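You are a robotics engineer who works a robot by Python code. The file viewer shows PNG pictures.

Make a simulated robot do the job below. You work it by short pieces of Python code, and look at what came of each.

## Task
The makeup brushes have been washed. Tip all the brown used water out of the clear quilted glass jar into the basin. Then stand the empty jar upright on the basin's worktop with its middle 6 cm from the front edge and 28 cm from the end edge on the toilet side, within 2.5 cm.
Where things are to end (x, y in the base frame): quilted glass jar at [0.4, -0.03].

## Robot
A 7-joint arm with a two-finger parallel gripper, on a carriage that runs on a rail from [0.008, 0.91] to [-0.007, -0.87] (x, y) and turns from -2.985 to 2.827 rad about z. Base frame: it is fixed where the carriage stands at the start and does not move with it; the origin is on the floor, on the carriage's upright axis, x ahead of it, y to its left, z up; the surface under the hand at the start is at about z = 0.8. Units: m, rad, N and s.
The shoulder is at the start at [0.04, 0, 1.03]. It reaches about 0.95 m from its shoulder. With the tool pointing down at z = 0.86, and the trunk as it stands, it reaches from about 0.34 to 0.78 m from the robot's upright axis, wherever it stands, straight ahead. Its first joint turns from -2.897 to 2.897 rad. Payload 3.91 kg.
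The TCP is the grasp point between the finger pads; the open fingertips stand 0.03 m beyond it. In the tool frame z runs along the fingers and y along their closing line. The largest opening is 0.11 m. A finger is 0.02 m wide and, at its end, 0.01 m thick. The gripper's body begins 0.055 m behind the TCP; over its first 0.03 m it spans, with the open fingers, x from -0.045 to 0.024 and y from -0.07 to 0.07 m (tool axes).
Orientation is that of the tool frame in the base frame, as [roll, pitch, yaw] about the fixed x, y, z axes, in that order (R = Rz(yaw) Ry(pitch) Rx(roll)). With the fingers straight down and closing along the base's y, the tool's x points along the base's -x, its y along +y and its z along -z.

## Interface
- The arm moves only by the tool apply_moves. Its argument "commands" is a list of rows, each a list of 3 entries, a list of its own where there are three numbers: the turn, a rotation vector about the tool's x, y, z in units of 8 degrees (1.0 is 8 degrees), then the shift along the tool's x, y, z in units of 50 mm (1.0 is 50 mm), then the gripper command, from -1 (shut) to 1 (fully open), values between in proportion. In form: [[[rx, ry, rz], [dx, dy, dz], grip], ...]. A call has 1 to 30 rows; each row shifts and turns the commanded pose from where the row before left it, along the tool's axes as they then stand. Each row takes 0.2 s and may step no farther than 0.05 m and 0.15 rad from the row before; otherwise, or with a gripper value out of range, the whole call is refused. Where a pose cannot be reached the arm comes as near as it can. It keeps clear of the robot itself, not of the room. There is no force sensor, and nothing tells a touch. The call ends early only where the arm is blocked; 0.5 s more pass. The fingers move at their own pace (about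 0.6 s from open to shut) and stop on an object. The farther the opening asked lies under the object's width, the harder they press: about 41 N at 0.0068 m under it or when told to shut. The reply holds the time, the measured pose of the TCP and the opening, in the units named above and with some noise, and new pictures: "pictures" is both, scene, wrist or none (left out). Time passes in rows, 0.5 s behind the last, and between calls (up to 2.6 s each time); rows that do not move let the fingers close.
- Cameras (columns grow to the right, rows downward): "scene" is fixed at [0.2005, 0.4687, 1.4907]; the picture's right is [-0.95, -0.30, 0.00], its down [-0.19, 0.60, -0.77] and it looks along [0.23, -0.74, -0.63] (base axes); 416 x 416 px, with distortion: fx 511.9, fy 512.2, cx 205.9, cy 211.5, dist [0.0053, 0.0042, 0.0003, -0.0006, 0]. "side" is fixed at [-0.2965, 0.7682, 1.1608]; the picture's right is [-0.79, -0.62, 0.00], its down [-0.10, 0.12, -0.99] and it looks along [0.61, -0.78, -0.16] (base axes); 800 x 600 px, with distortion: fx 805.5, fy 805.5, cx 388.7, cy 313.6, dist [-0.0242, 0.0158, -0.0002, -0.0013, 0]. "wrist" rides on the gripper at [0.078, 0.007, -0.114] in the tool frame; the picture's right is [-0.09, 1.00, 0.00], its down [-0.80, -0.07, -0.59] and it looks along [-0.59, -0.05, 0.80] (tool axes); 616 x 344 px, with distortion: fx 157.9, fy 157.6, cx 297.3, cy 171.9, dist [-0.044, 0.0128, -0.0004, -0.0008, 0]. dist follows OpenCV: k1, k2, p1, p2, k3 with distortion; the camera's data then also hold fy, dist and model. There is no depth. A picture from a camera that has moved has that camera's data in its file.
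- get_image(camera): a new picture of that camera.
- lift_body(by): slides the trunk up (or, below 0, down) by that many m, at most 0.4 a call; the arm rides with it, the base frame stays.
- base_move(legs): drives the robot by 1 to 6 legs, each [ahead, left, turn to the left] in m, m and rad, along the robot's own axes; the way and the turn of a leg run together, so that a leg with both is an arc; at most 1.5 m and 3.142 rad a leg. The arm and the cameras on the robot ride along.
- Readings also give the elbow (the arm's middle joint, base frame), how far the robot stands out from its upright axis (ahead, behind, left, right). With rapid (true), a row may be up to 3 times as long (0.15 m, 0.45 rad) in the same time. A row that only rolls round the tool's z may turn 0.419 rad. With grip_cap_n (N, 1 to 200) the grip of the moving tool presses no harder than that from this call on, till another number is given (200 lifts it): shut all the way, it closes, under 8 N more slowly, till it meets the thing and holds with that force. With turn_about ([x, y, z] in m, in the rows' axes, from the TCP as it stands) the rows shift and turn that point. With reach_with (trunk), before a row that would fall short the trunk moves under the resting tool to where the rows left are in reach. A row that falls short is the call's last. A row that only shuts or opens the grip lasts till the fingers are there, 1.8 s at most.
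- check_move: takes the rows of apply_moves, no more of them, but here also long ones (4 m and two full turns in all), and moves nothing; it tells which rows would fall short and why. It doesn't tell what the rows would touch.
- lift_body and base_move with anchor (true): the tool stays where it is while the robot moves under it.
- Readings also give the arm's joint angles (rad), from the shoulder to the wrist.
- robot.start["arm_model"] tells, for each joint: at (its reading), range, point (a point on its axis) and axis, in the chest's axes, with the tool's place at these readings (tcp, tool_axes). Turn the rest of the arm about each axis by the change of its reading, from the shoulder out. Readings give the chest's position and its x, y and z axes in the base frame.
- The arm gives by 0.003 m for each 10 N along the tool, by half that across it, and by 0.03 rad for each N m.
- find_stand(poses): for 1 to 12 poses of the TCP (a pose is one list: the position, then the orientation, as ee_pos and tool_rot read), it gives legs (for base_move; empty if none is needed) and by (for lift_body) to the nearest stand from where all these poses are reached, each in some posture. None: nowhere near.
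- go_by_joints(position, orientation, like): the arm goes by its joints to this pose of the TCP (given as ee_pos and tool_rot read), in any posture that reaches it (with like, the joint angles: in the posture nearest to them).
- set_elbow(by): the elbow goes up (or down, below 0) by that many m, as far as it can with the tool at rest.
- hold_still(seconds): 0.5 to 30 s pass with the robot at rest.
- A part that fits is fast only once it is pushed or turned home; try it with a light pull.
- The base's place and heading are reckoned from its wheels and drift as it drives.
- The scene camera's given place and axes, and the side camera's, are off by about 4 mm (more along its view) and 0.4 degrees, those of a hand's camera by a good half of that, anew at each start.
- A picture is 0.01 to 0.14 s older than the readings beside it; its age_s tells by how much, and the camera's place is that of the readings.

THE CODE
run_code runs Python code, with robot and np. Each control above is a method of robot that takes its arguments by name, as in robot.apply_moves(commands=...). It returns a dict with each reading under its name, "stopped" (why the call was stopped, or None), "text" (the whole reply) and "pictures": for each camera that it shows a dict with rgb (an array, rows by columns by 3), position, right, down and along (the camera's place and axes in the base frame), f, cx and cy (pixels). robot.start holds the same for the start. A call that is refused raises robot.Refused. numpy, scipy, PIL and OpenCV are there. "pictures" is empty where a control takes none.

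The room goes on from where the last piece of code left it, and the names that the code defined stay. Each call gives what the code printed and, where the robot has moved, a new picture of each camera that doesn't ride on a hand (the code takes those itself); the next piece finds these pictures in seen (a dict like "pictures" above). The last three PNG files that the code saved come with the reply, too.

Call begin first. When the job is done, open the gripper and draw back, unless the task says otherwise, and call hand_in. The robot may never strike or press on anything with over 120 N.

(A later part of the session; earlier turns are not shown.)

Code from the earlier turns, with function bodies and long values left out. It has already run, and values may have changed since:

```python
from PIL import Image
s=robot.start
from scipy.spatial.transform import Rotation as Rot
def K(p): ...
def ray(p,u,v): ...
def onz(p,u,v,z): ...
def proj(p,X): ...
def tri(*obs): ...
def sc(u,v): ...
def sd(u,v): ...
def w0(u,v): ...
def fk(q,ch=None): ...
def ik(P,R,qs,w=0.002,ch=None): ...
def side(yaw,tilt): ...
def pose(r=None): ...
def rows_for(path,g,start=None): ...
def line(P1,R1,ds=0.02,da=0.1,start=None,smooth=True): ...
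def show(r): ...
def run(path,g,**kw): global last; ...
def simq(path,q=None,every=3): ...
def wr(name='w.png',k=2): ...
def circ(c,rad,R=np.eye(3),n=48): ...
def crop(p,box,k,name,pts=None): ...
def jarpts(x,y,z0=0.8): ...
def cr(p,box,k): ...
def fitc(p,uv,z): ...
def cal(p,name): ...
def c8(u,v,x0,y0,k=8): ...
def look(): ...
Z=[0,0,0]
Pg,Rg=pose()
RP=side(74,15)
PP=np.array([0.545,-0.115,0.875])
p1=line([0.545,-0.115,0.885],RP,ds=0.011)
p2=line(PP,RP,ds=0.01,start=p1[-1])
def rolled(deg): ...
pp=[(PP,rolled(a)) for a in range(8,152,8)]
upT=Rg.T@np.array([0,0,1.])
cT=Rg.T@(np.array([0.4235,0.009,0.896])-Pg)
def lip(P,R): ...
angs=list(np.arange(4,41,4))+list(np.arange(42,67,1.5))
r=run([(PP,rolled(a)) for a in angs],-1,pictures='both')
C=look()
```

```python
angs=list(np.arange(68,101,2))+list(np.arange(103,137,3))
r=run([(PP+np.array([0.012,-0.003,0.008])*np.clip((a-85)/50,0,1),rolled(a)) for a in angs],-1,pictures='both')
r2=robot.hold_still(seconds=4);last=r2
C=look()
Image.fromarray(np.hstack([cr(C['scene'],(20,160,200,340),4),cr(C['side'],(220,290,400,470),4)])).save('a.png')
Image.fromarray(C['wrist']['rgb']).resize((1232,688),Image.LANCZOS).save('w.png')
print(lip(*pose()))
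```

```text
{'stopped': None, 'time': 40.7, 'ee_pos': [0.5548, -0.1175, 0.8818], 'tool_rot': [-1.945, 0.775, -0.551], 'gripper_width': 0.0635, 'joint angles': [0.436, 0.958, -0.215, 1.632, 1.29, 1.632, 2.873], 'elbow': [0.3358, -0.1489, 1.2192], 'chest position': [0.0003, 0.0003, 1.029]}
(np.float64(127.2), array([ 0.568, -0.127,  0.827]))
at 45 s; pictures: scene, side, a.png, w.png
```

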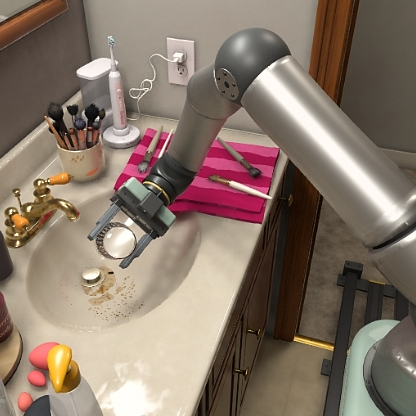

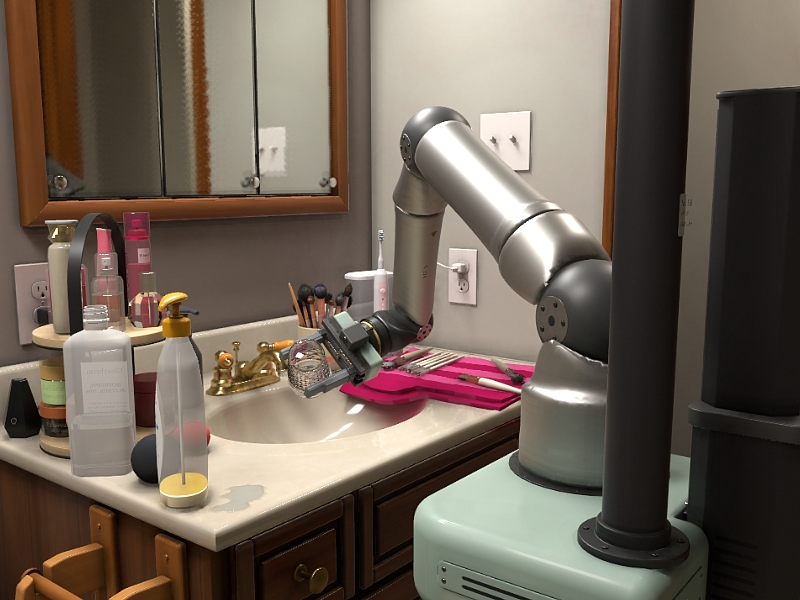

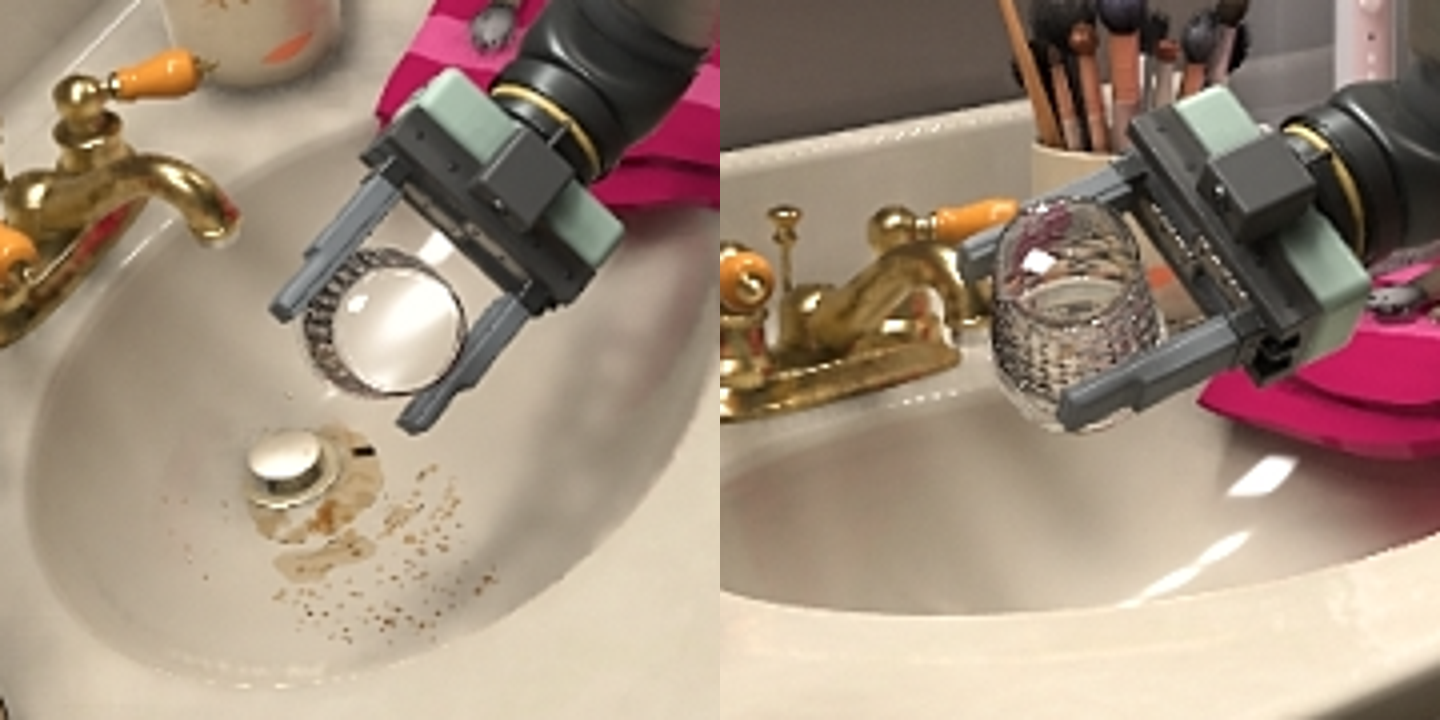

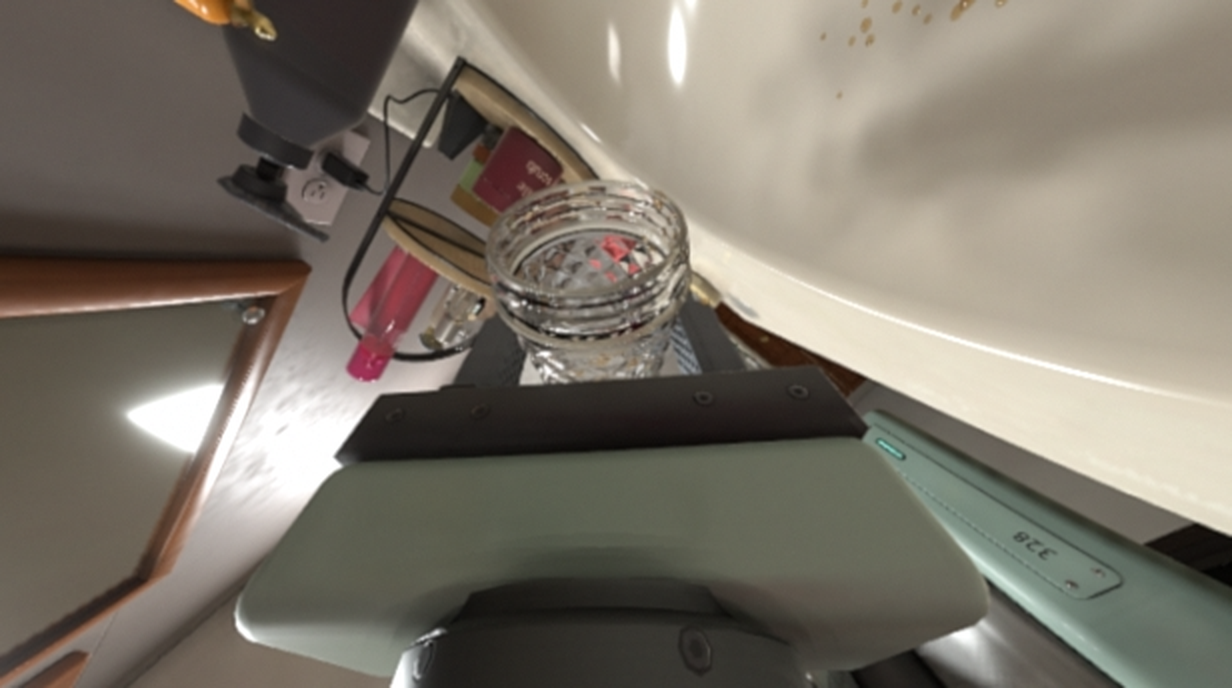

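```python
last=robot.hold_still(seconds=3)
P,R=pose()
r=run(line([0.55,-0.117,0.885],RP,ds=0.01,da=0.13),-1)
TG=np.array([0.401,-0.03,0])
off=np.array([0.4235,0.009,0])-np.array([Pg[0],Pg[1],0])
PT_=TG-off+[0,0,Pg[2]]
path=line(PT_+[0,0,0.025],Rg,ds=0.015)
print(robot.check_move(commands=rows_for(path,-1))['text'])
r=run(path,-1)
C=look()
P,R=pose()
Rj=R@Rg.T;c=P+R@cT
pts=np.r_[circ(c,0.032,Rj),circ(c-Rj[:,2]*0.018,0.036,Rj),circ(c-Rj[:,2]*0.094,0.027,Rj)]
print(c)
crop(C['scene'],(120,220,250,350),7,'a.png',pts)
crop(C['side'],(290,330,420,460),7,'b.png',pts)
crop(C['wrist'],(210,70,400,200),6,'wz.png',pts[:48])
```

```text
{'stopped': None, 'time': 52.8, 'ee_pos': [0.5504, -0.1175, 0.8871], 'tool_rot': [-3.118, -1.309, 1.269], 'gripper_width': 0.0635, 'joint angles': [0.592, 0.934, -0.002, 1.648, 1.168, 1.513, 0.534], 'elbow': [0.3104, -0.1819, 1.2224], 'chest position': [0.0002, 0.0, 1.0295]}
every row is in reach
{'stopped': None, 'time': 56.5, 'ee_pos': [0.4014, -0.0357, 0.8745], 'tool_rot': [3.122, -1.304, 1.387], 'gripper_width': 0.0635, 'joint angles': [0.599, 0.773, -0.023, 2.189, 1.126, 1.395, 0.157], 'elbow': [0.2804, -0.1673, 1.2774], 'chest position': [0.0003, 0.0, 1.03]}
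[ 0.402 -0.031  0.92 ]
at 56 s; pictures: scene, side, a.png, b.png, wz.png
```

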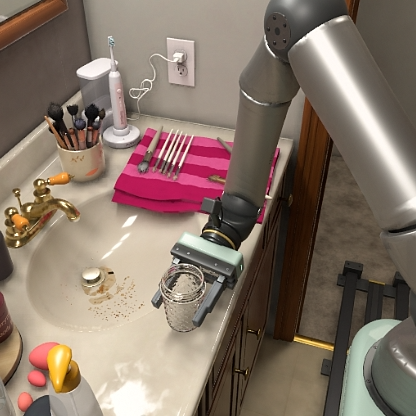

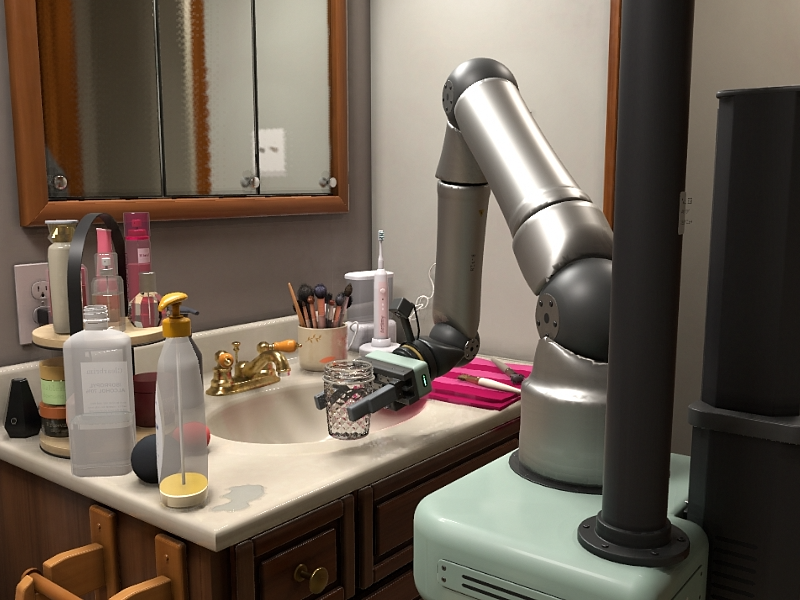

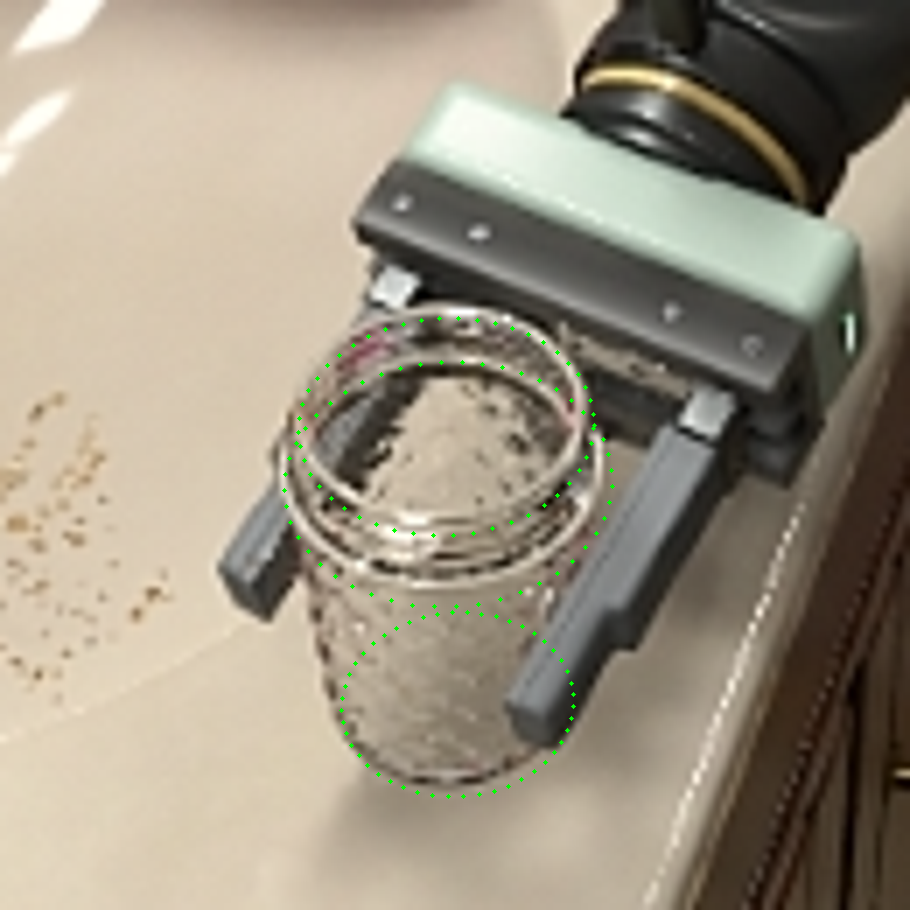

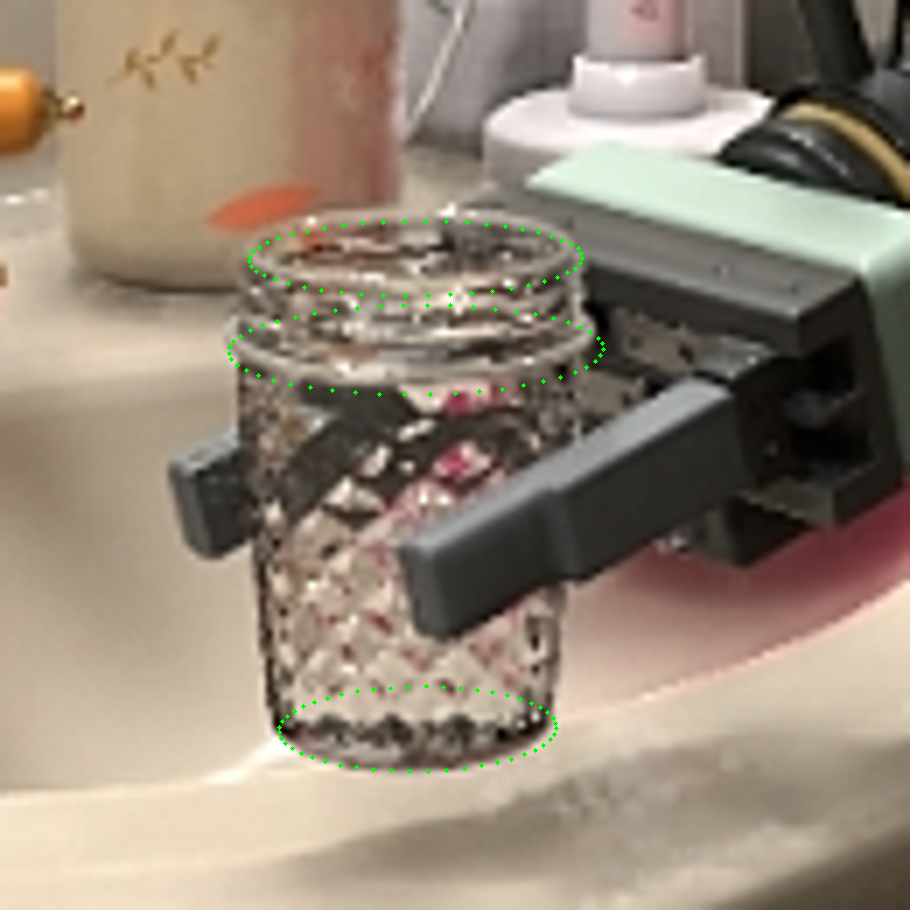

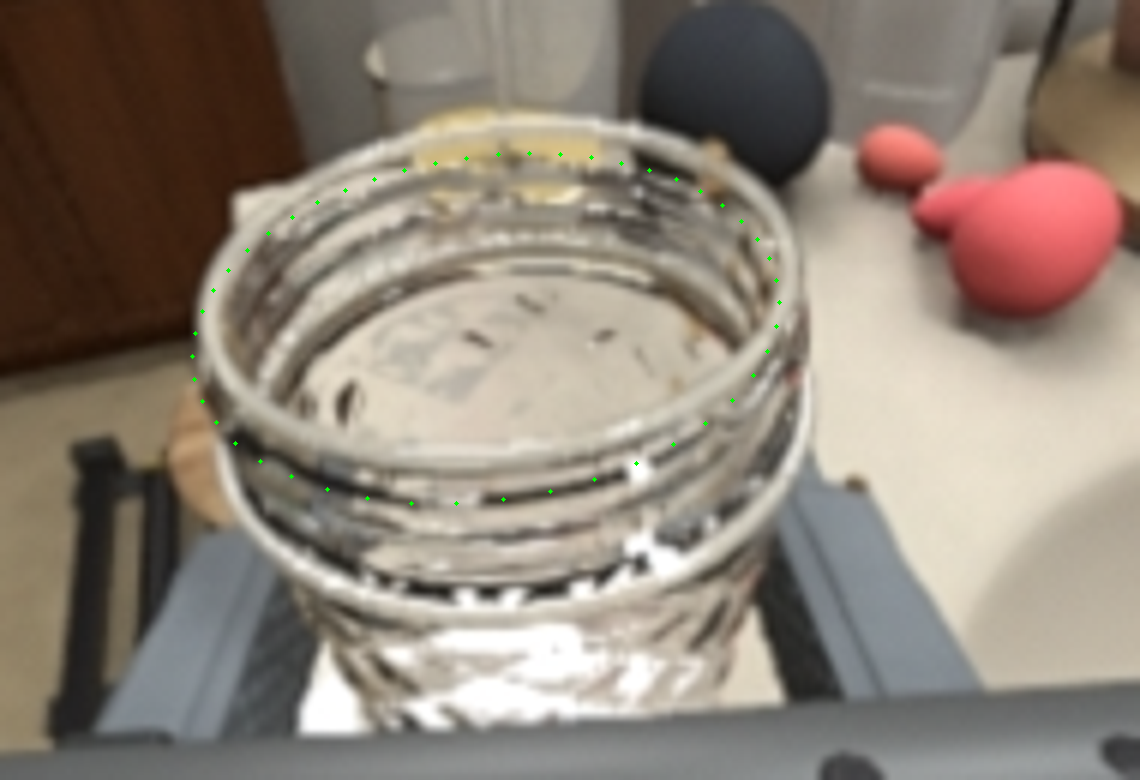

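```python
p1=line(PT_+[-0.0005,0,0.004],Rg,ds=0.007)
p2=line(PT_+[-0.0005,0,-0.001],Rg,ds=0.002,start=p1[-1])
r=run(p1+p2,-1)
C=look()
if abs(r['ee_pos'][2]-Pg[2])<0.0018:
    r=robot.apply_moves(commands=[[Z,Z,0.17],[Z,Z,0.25],[Z,Z,0.4],[Z,Z,0.7],[Z,Z,1],[Z,Z,1]]);last=r;show(r)
D=look()
Image.fromarray(np.hstack([cr(C['side'],(290,340,420,470),6),cr(D['side'],(290,340,420,470),6)])).save('a.png')
Image.fromarray(D['wrist']['rgb']).resize((1232,688),Image.LANCZOS).save('w.png')
```

```text
{'stopped': None, 'time': 58.6, 'ee_pos': [0.3998, -0.0333, 0.85], 'tool_rot': [3.127, -1.304, 1.38], 'gripper_width': 0.0635, 'joint angles': [0.6, 0.84, -0.019, 2.173, 1.134, 1.37, 0.112], 'elbow': [0.2925, -0.1757, 1.2556], 'chest position': [-0.0, 0.0009, 1.0305]}
{'stopped': None, 'time': 60.8, 'ee_pos': [0.3998, -0.0334, 0.8495], 'tool_rot': [3.132, -1.304, 1.377], 'gripper_width': 0.11, 'joint angles': [0.6, 0.84, -0.019, 2.173, 1.134, 1.37, 0.112], 'elbow': [0.2925, -0.1757, 1.2556], 'chest position': [-0.0, 0.0009, 1.0304]}
at 61 s; pictures: scene, side, a.png, w.png
```

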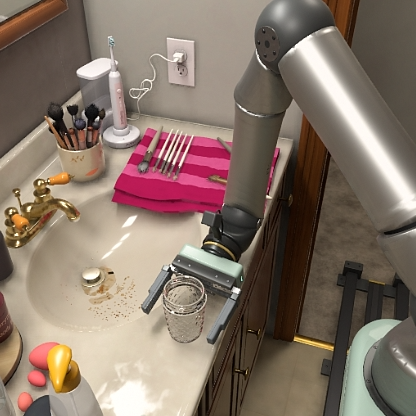

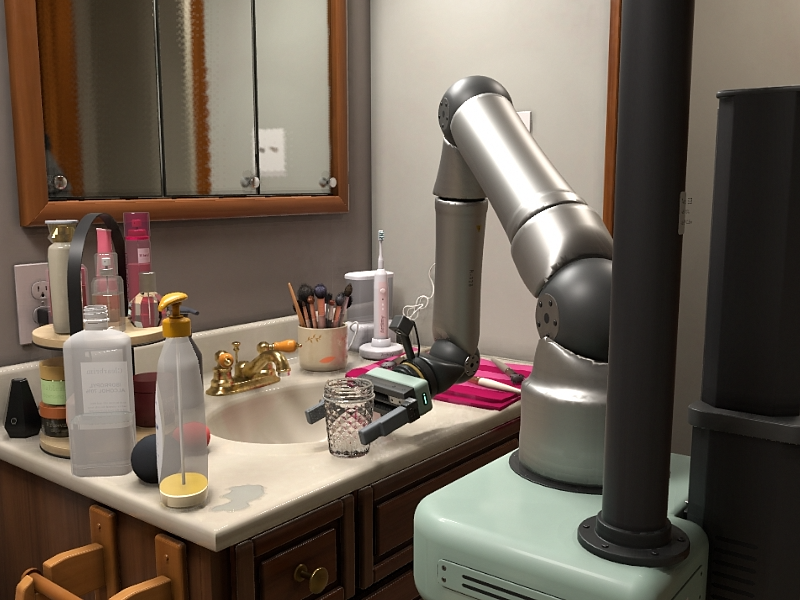

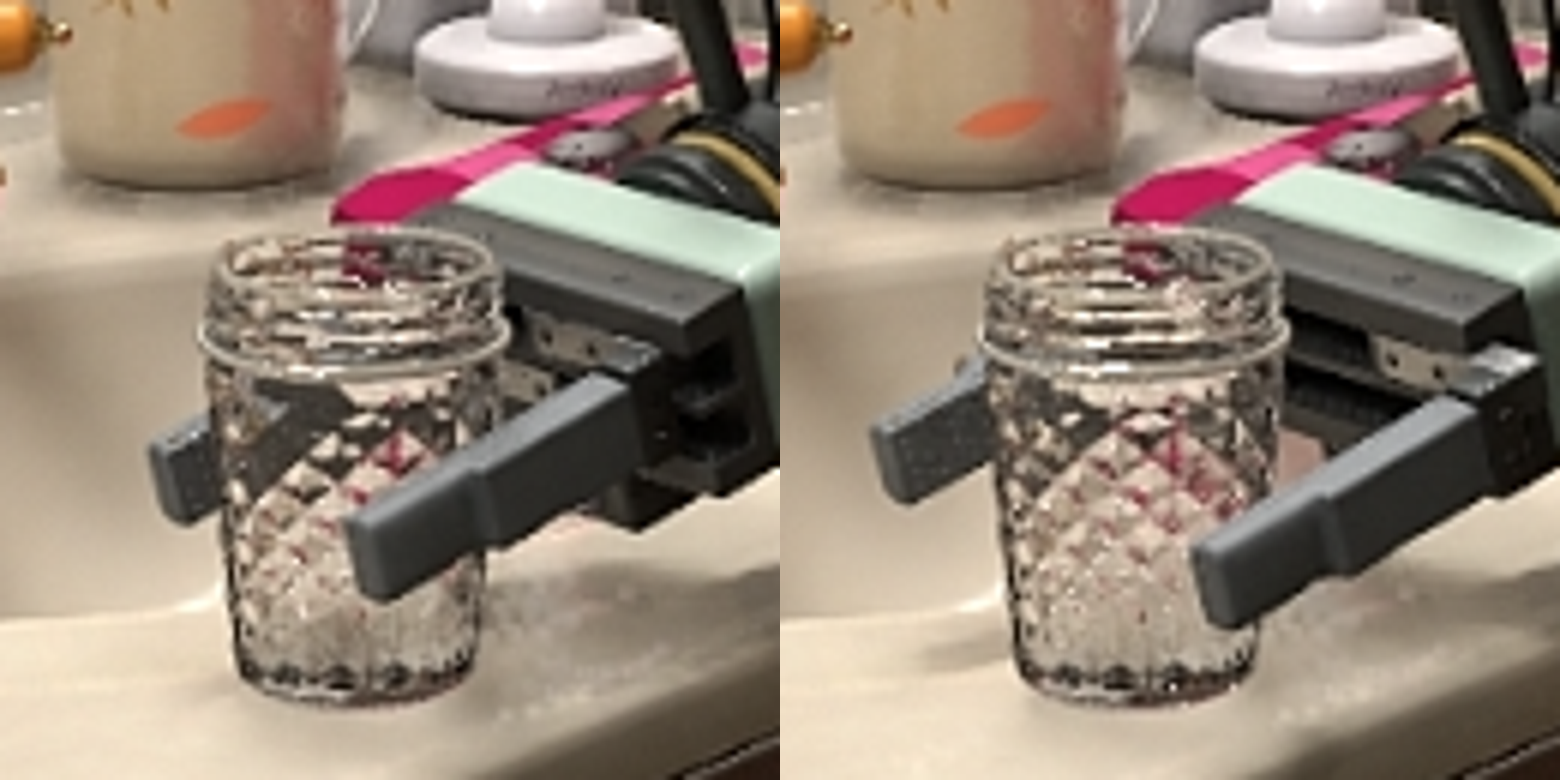

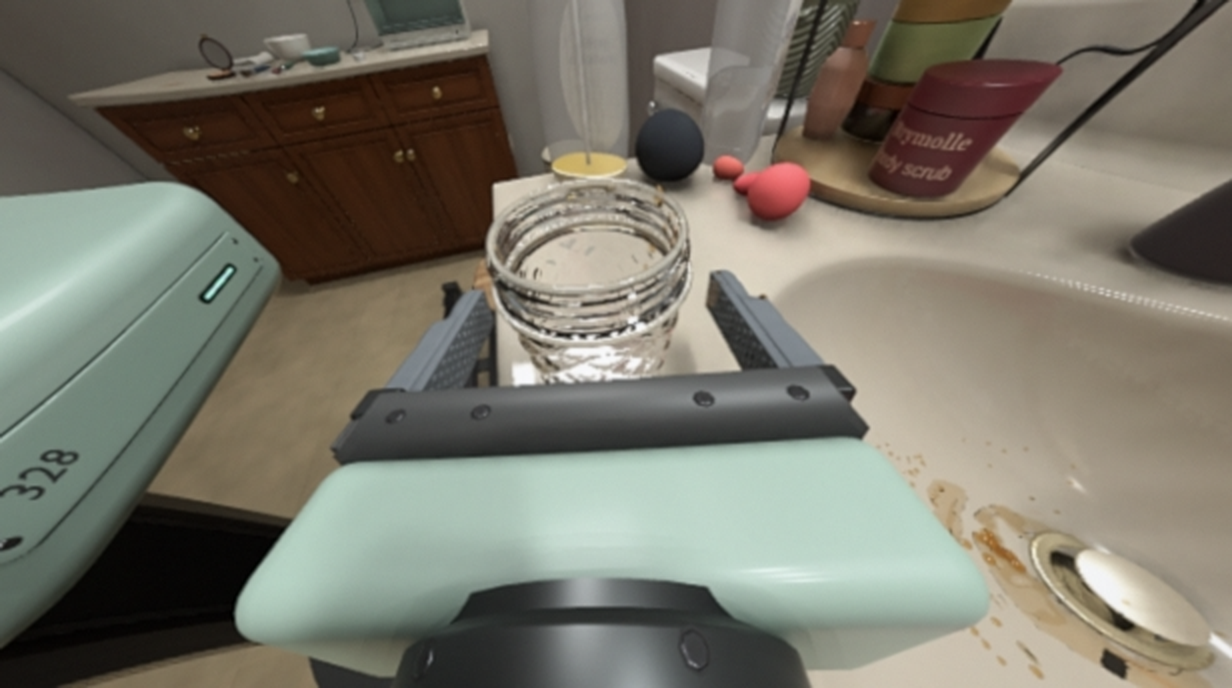

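```python
P,R=pose()
p1=line(P-R[:,2]*0.085+[0,0,0.01],R,ds=0.012)
p2=line(P-R[:,2]*0.11+[0,0,0.17],R,ds=0.025,start=p1[-1])
print(robot.check_move(commands=rows_for(p1+p2,1))['text'])
r=run(p1+p2,1)
last=robot.hold_still(seconds=3)
E=look()
pts=np.r_[circ([.4,-.03,.897],0.032),circ([.4,-.03,.879],0.036),circ([.4,-.03,.802],0.027)]
crop(E['scene'],(120,240,250,370),6,'a0.png',pts)
crop(E['side'],(285,350,415,480),6,'b0.png',pts)
Image.fromarray(np.hstack([np.array(Image.open('a0.png')),np.array(Image.open('b0.png'))])).save('a.png')
Image.fromarray(np.hstack([cr(s['pictures']['scene'],(0,20,320,416),2),cr(E['scene'],(0,20,320,416),2)])).save('b.png')
Image.fromarray(E['wrist']['rgb']).resize((1232,688),Image.LANCZOS).save('w.png')
```

```text
every row is in reach
{'stopped': None, 'time': 65.4, 'ee_pos': [0.3777, -0.1361, 1.0483], 'tool_rot': [3.138, -1.299, 1.374], 'gripper_width': 0.11, 'joint angles': [0.719, 0.426, -0.141, 2.046, 0.927, 1.758, 0.501], 'elbow': [0.1788, -0.1309, 1.3607], 'chest position': [-0.0, 0.0009, 1.0304]}
at 68 s; pictures: scene, side, a.png, b.png, w.png
```

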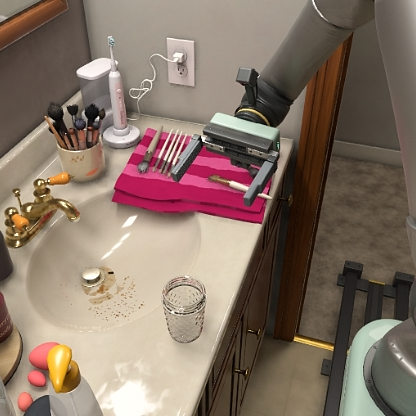

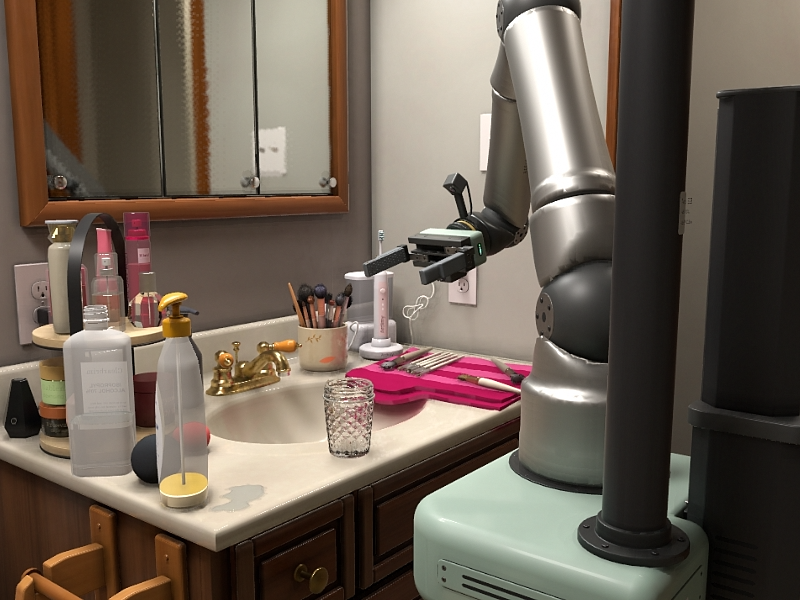

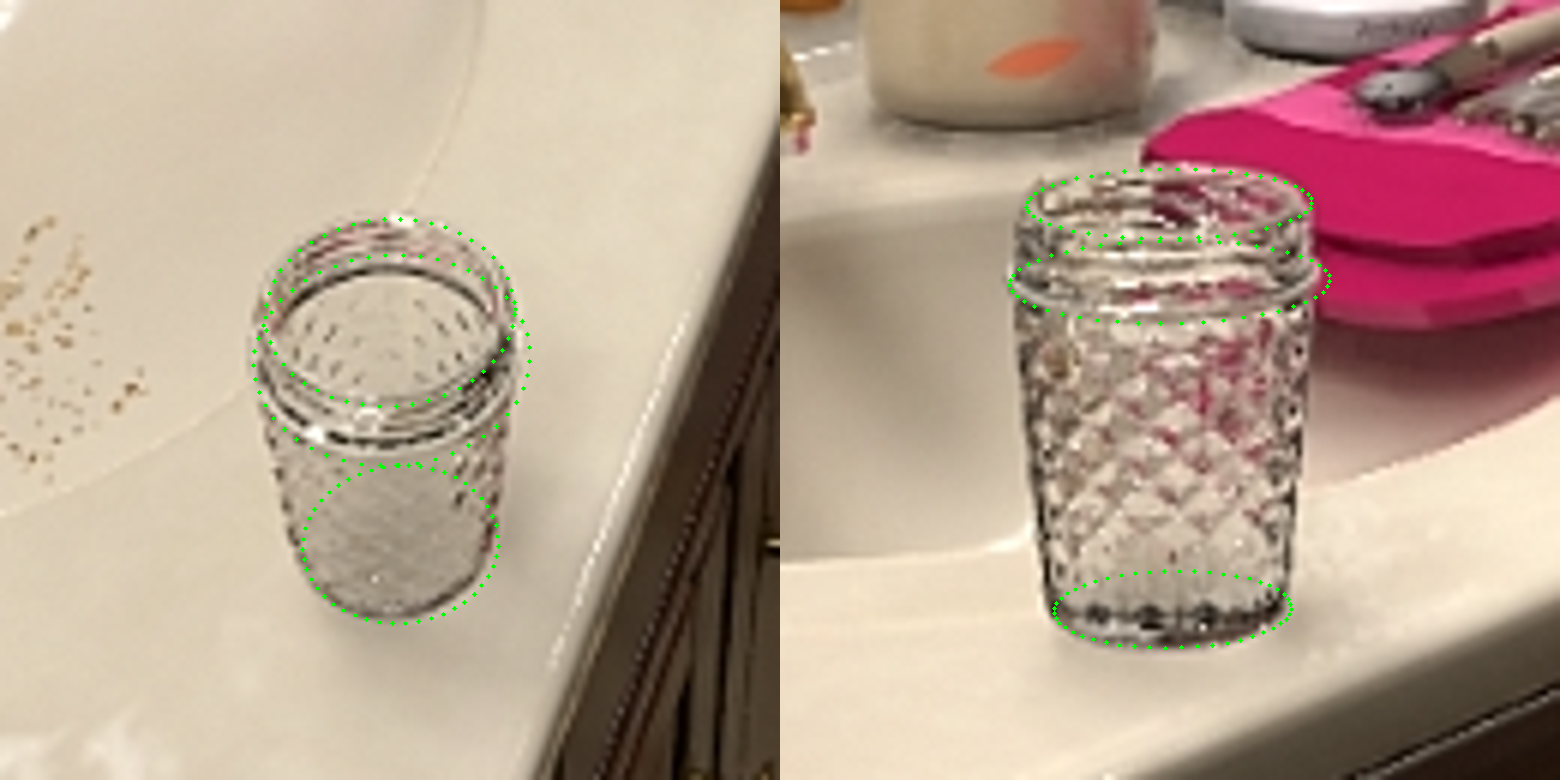

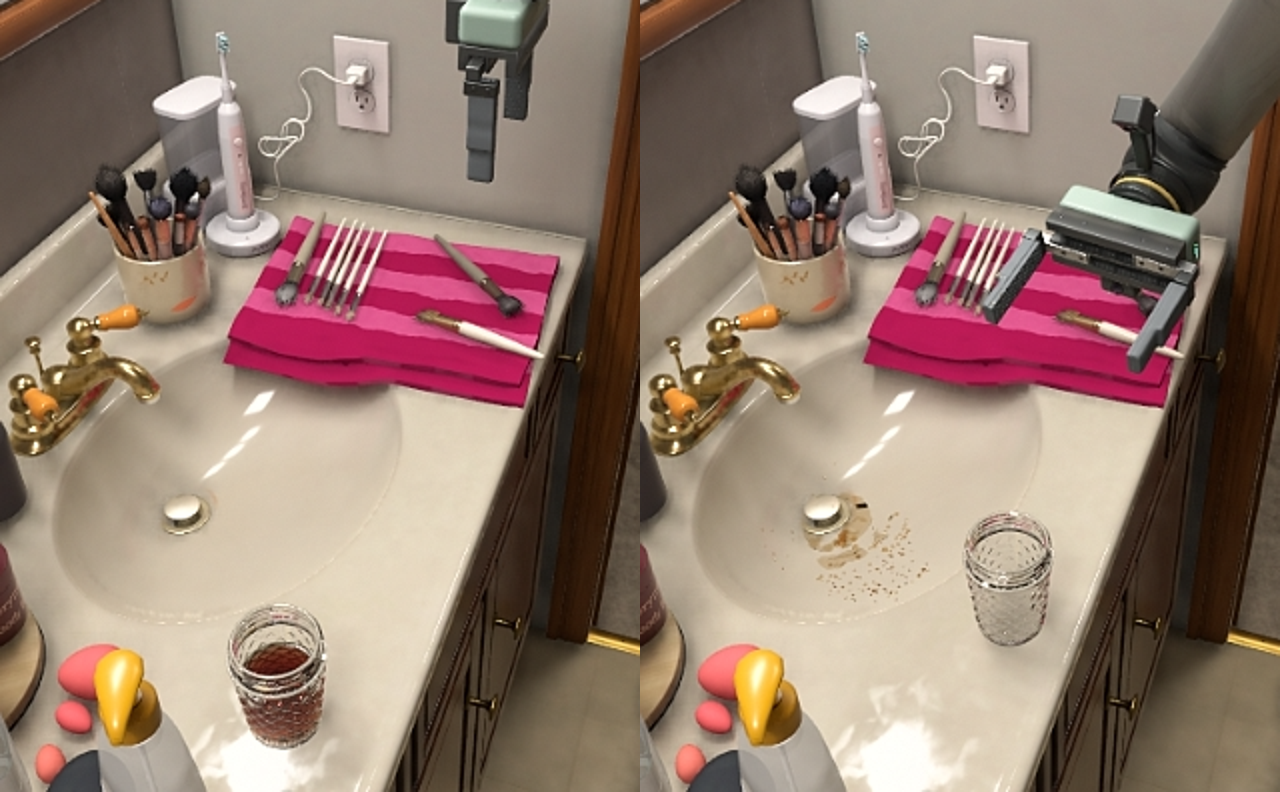

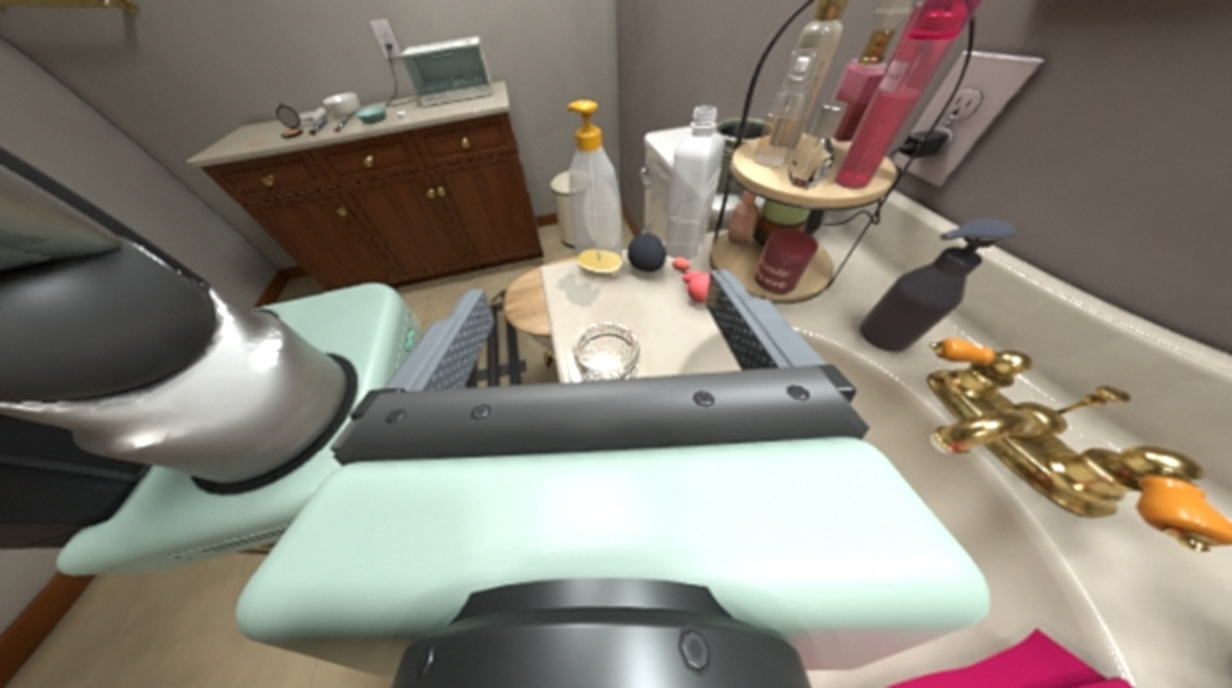

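Request:
hand_in()

```text
Handed in.
```

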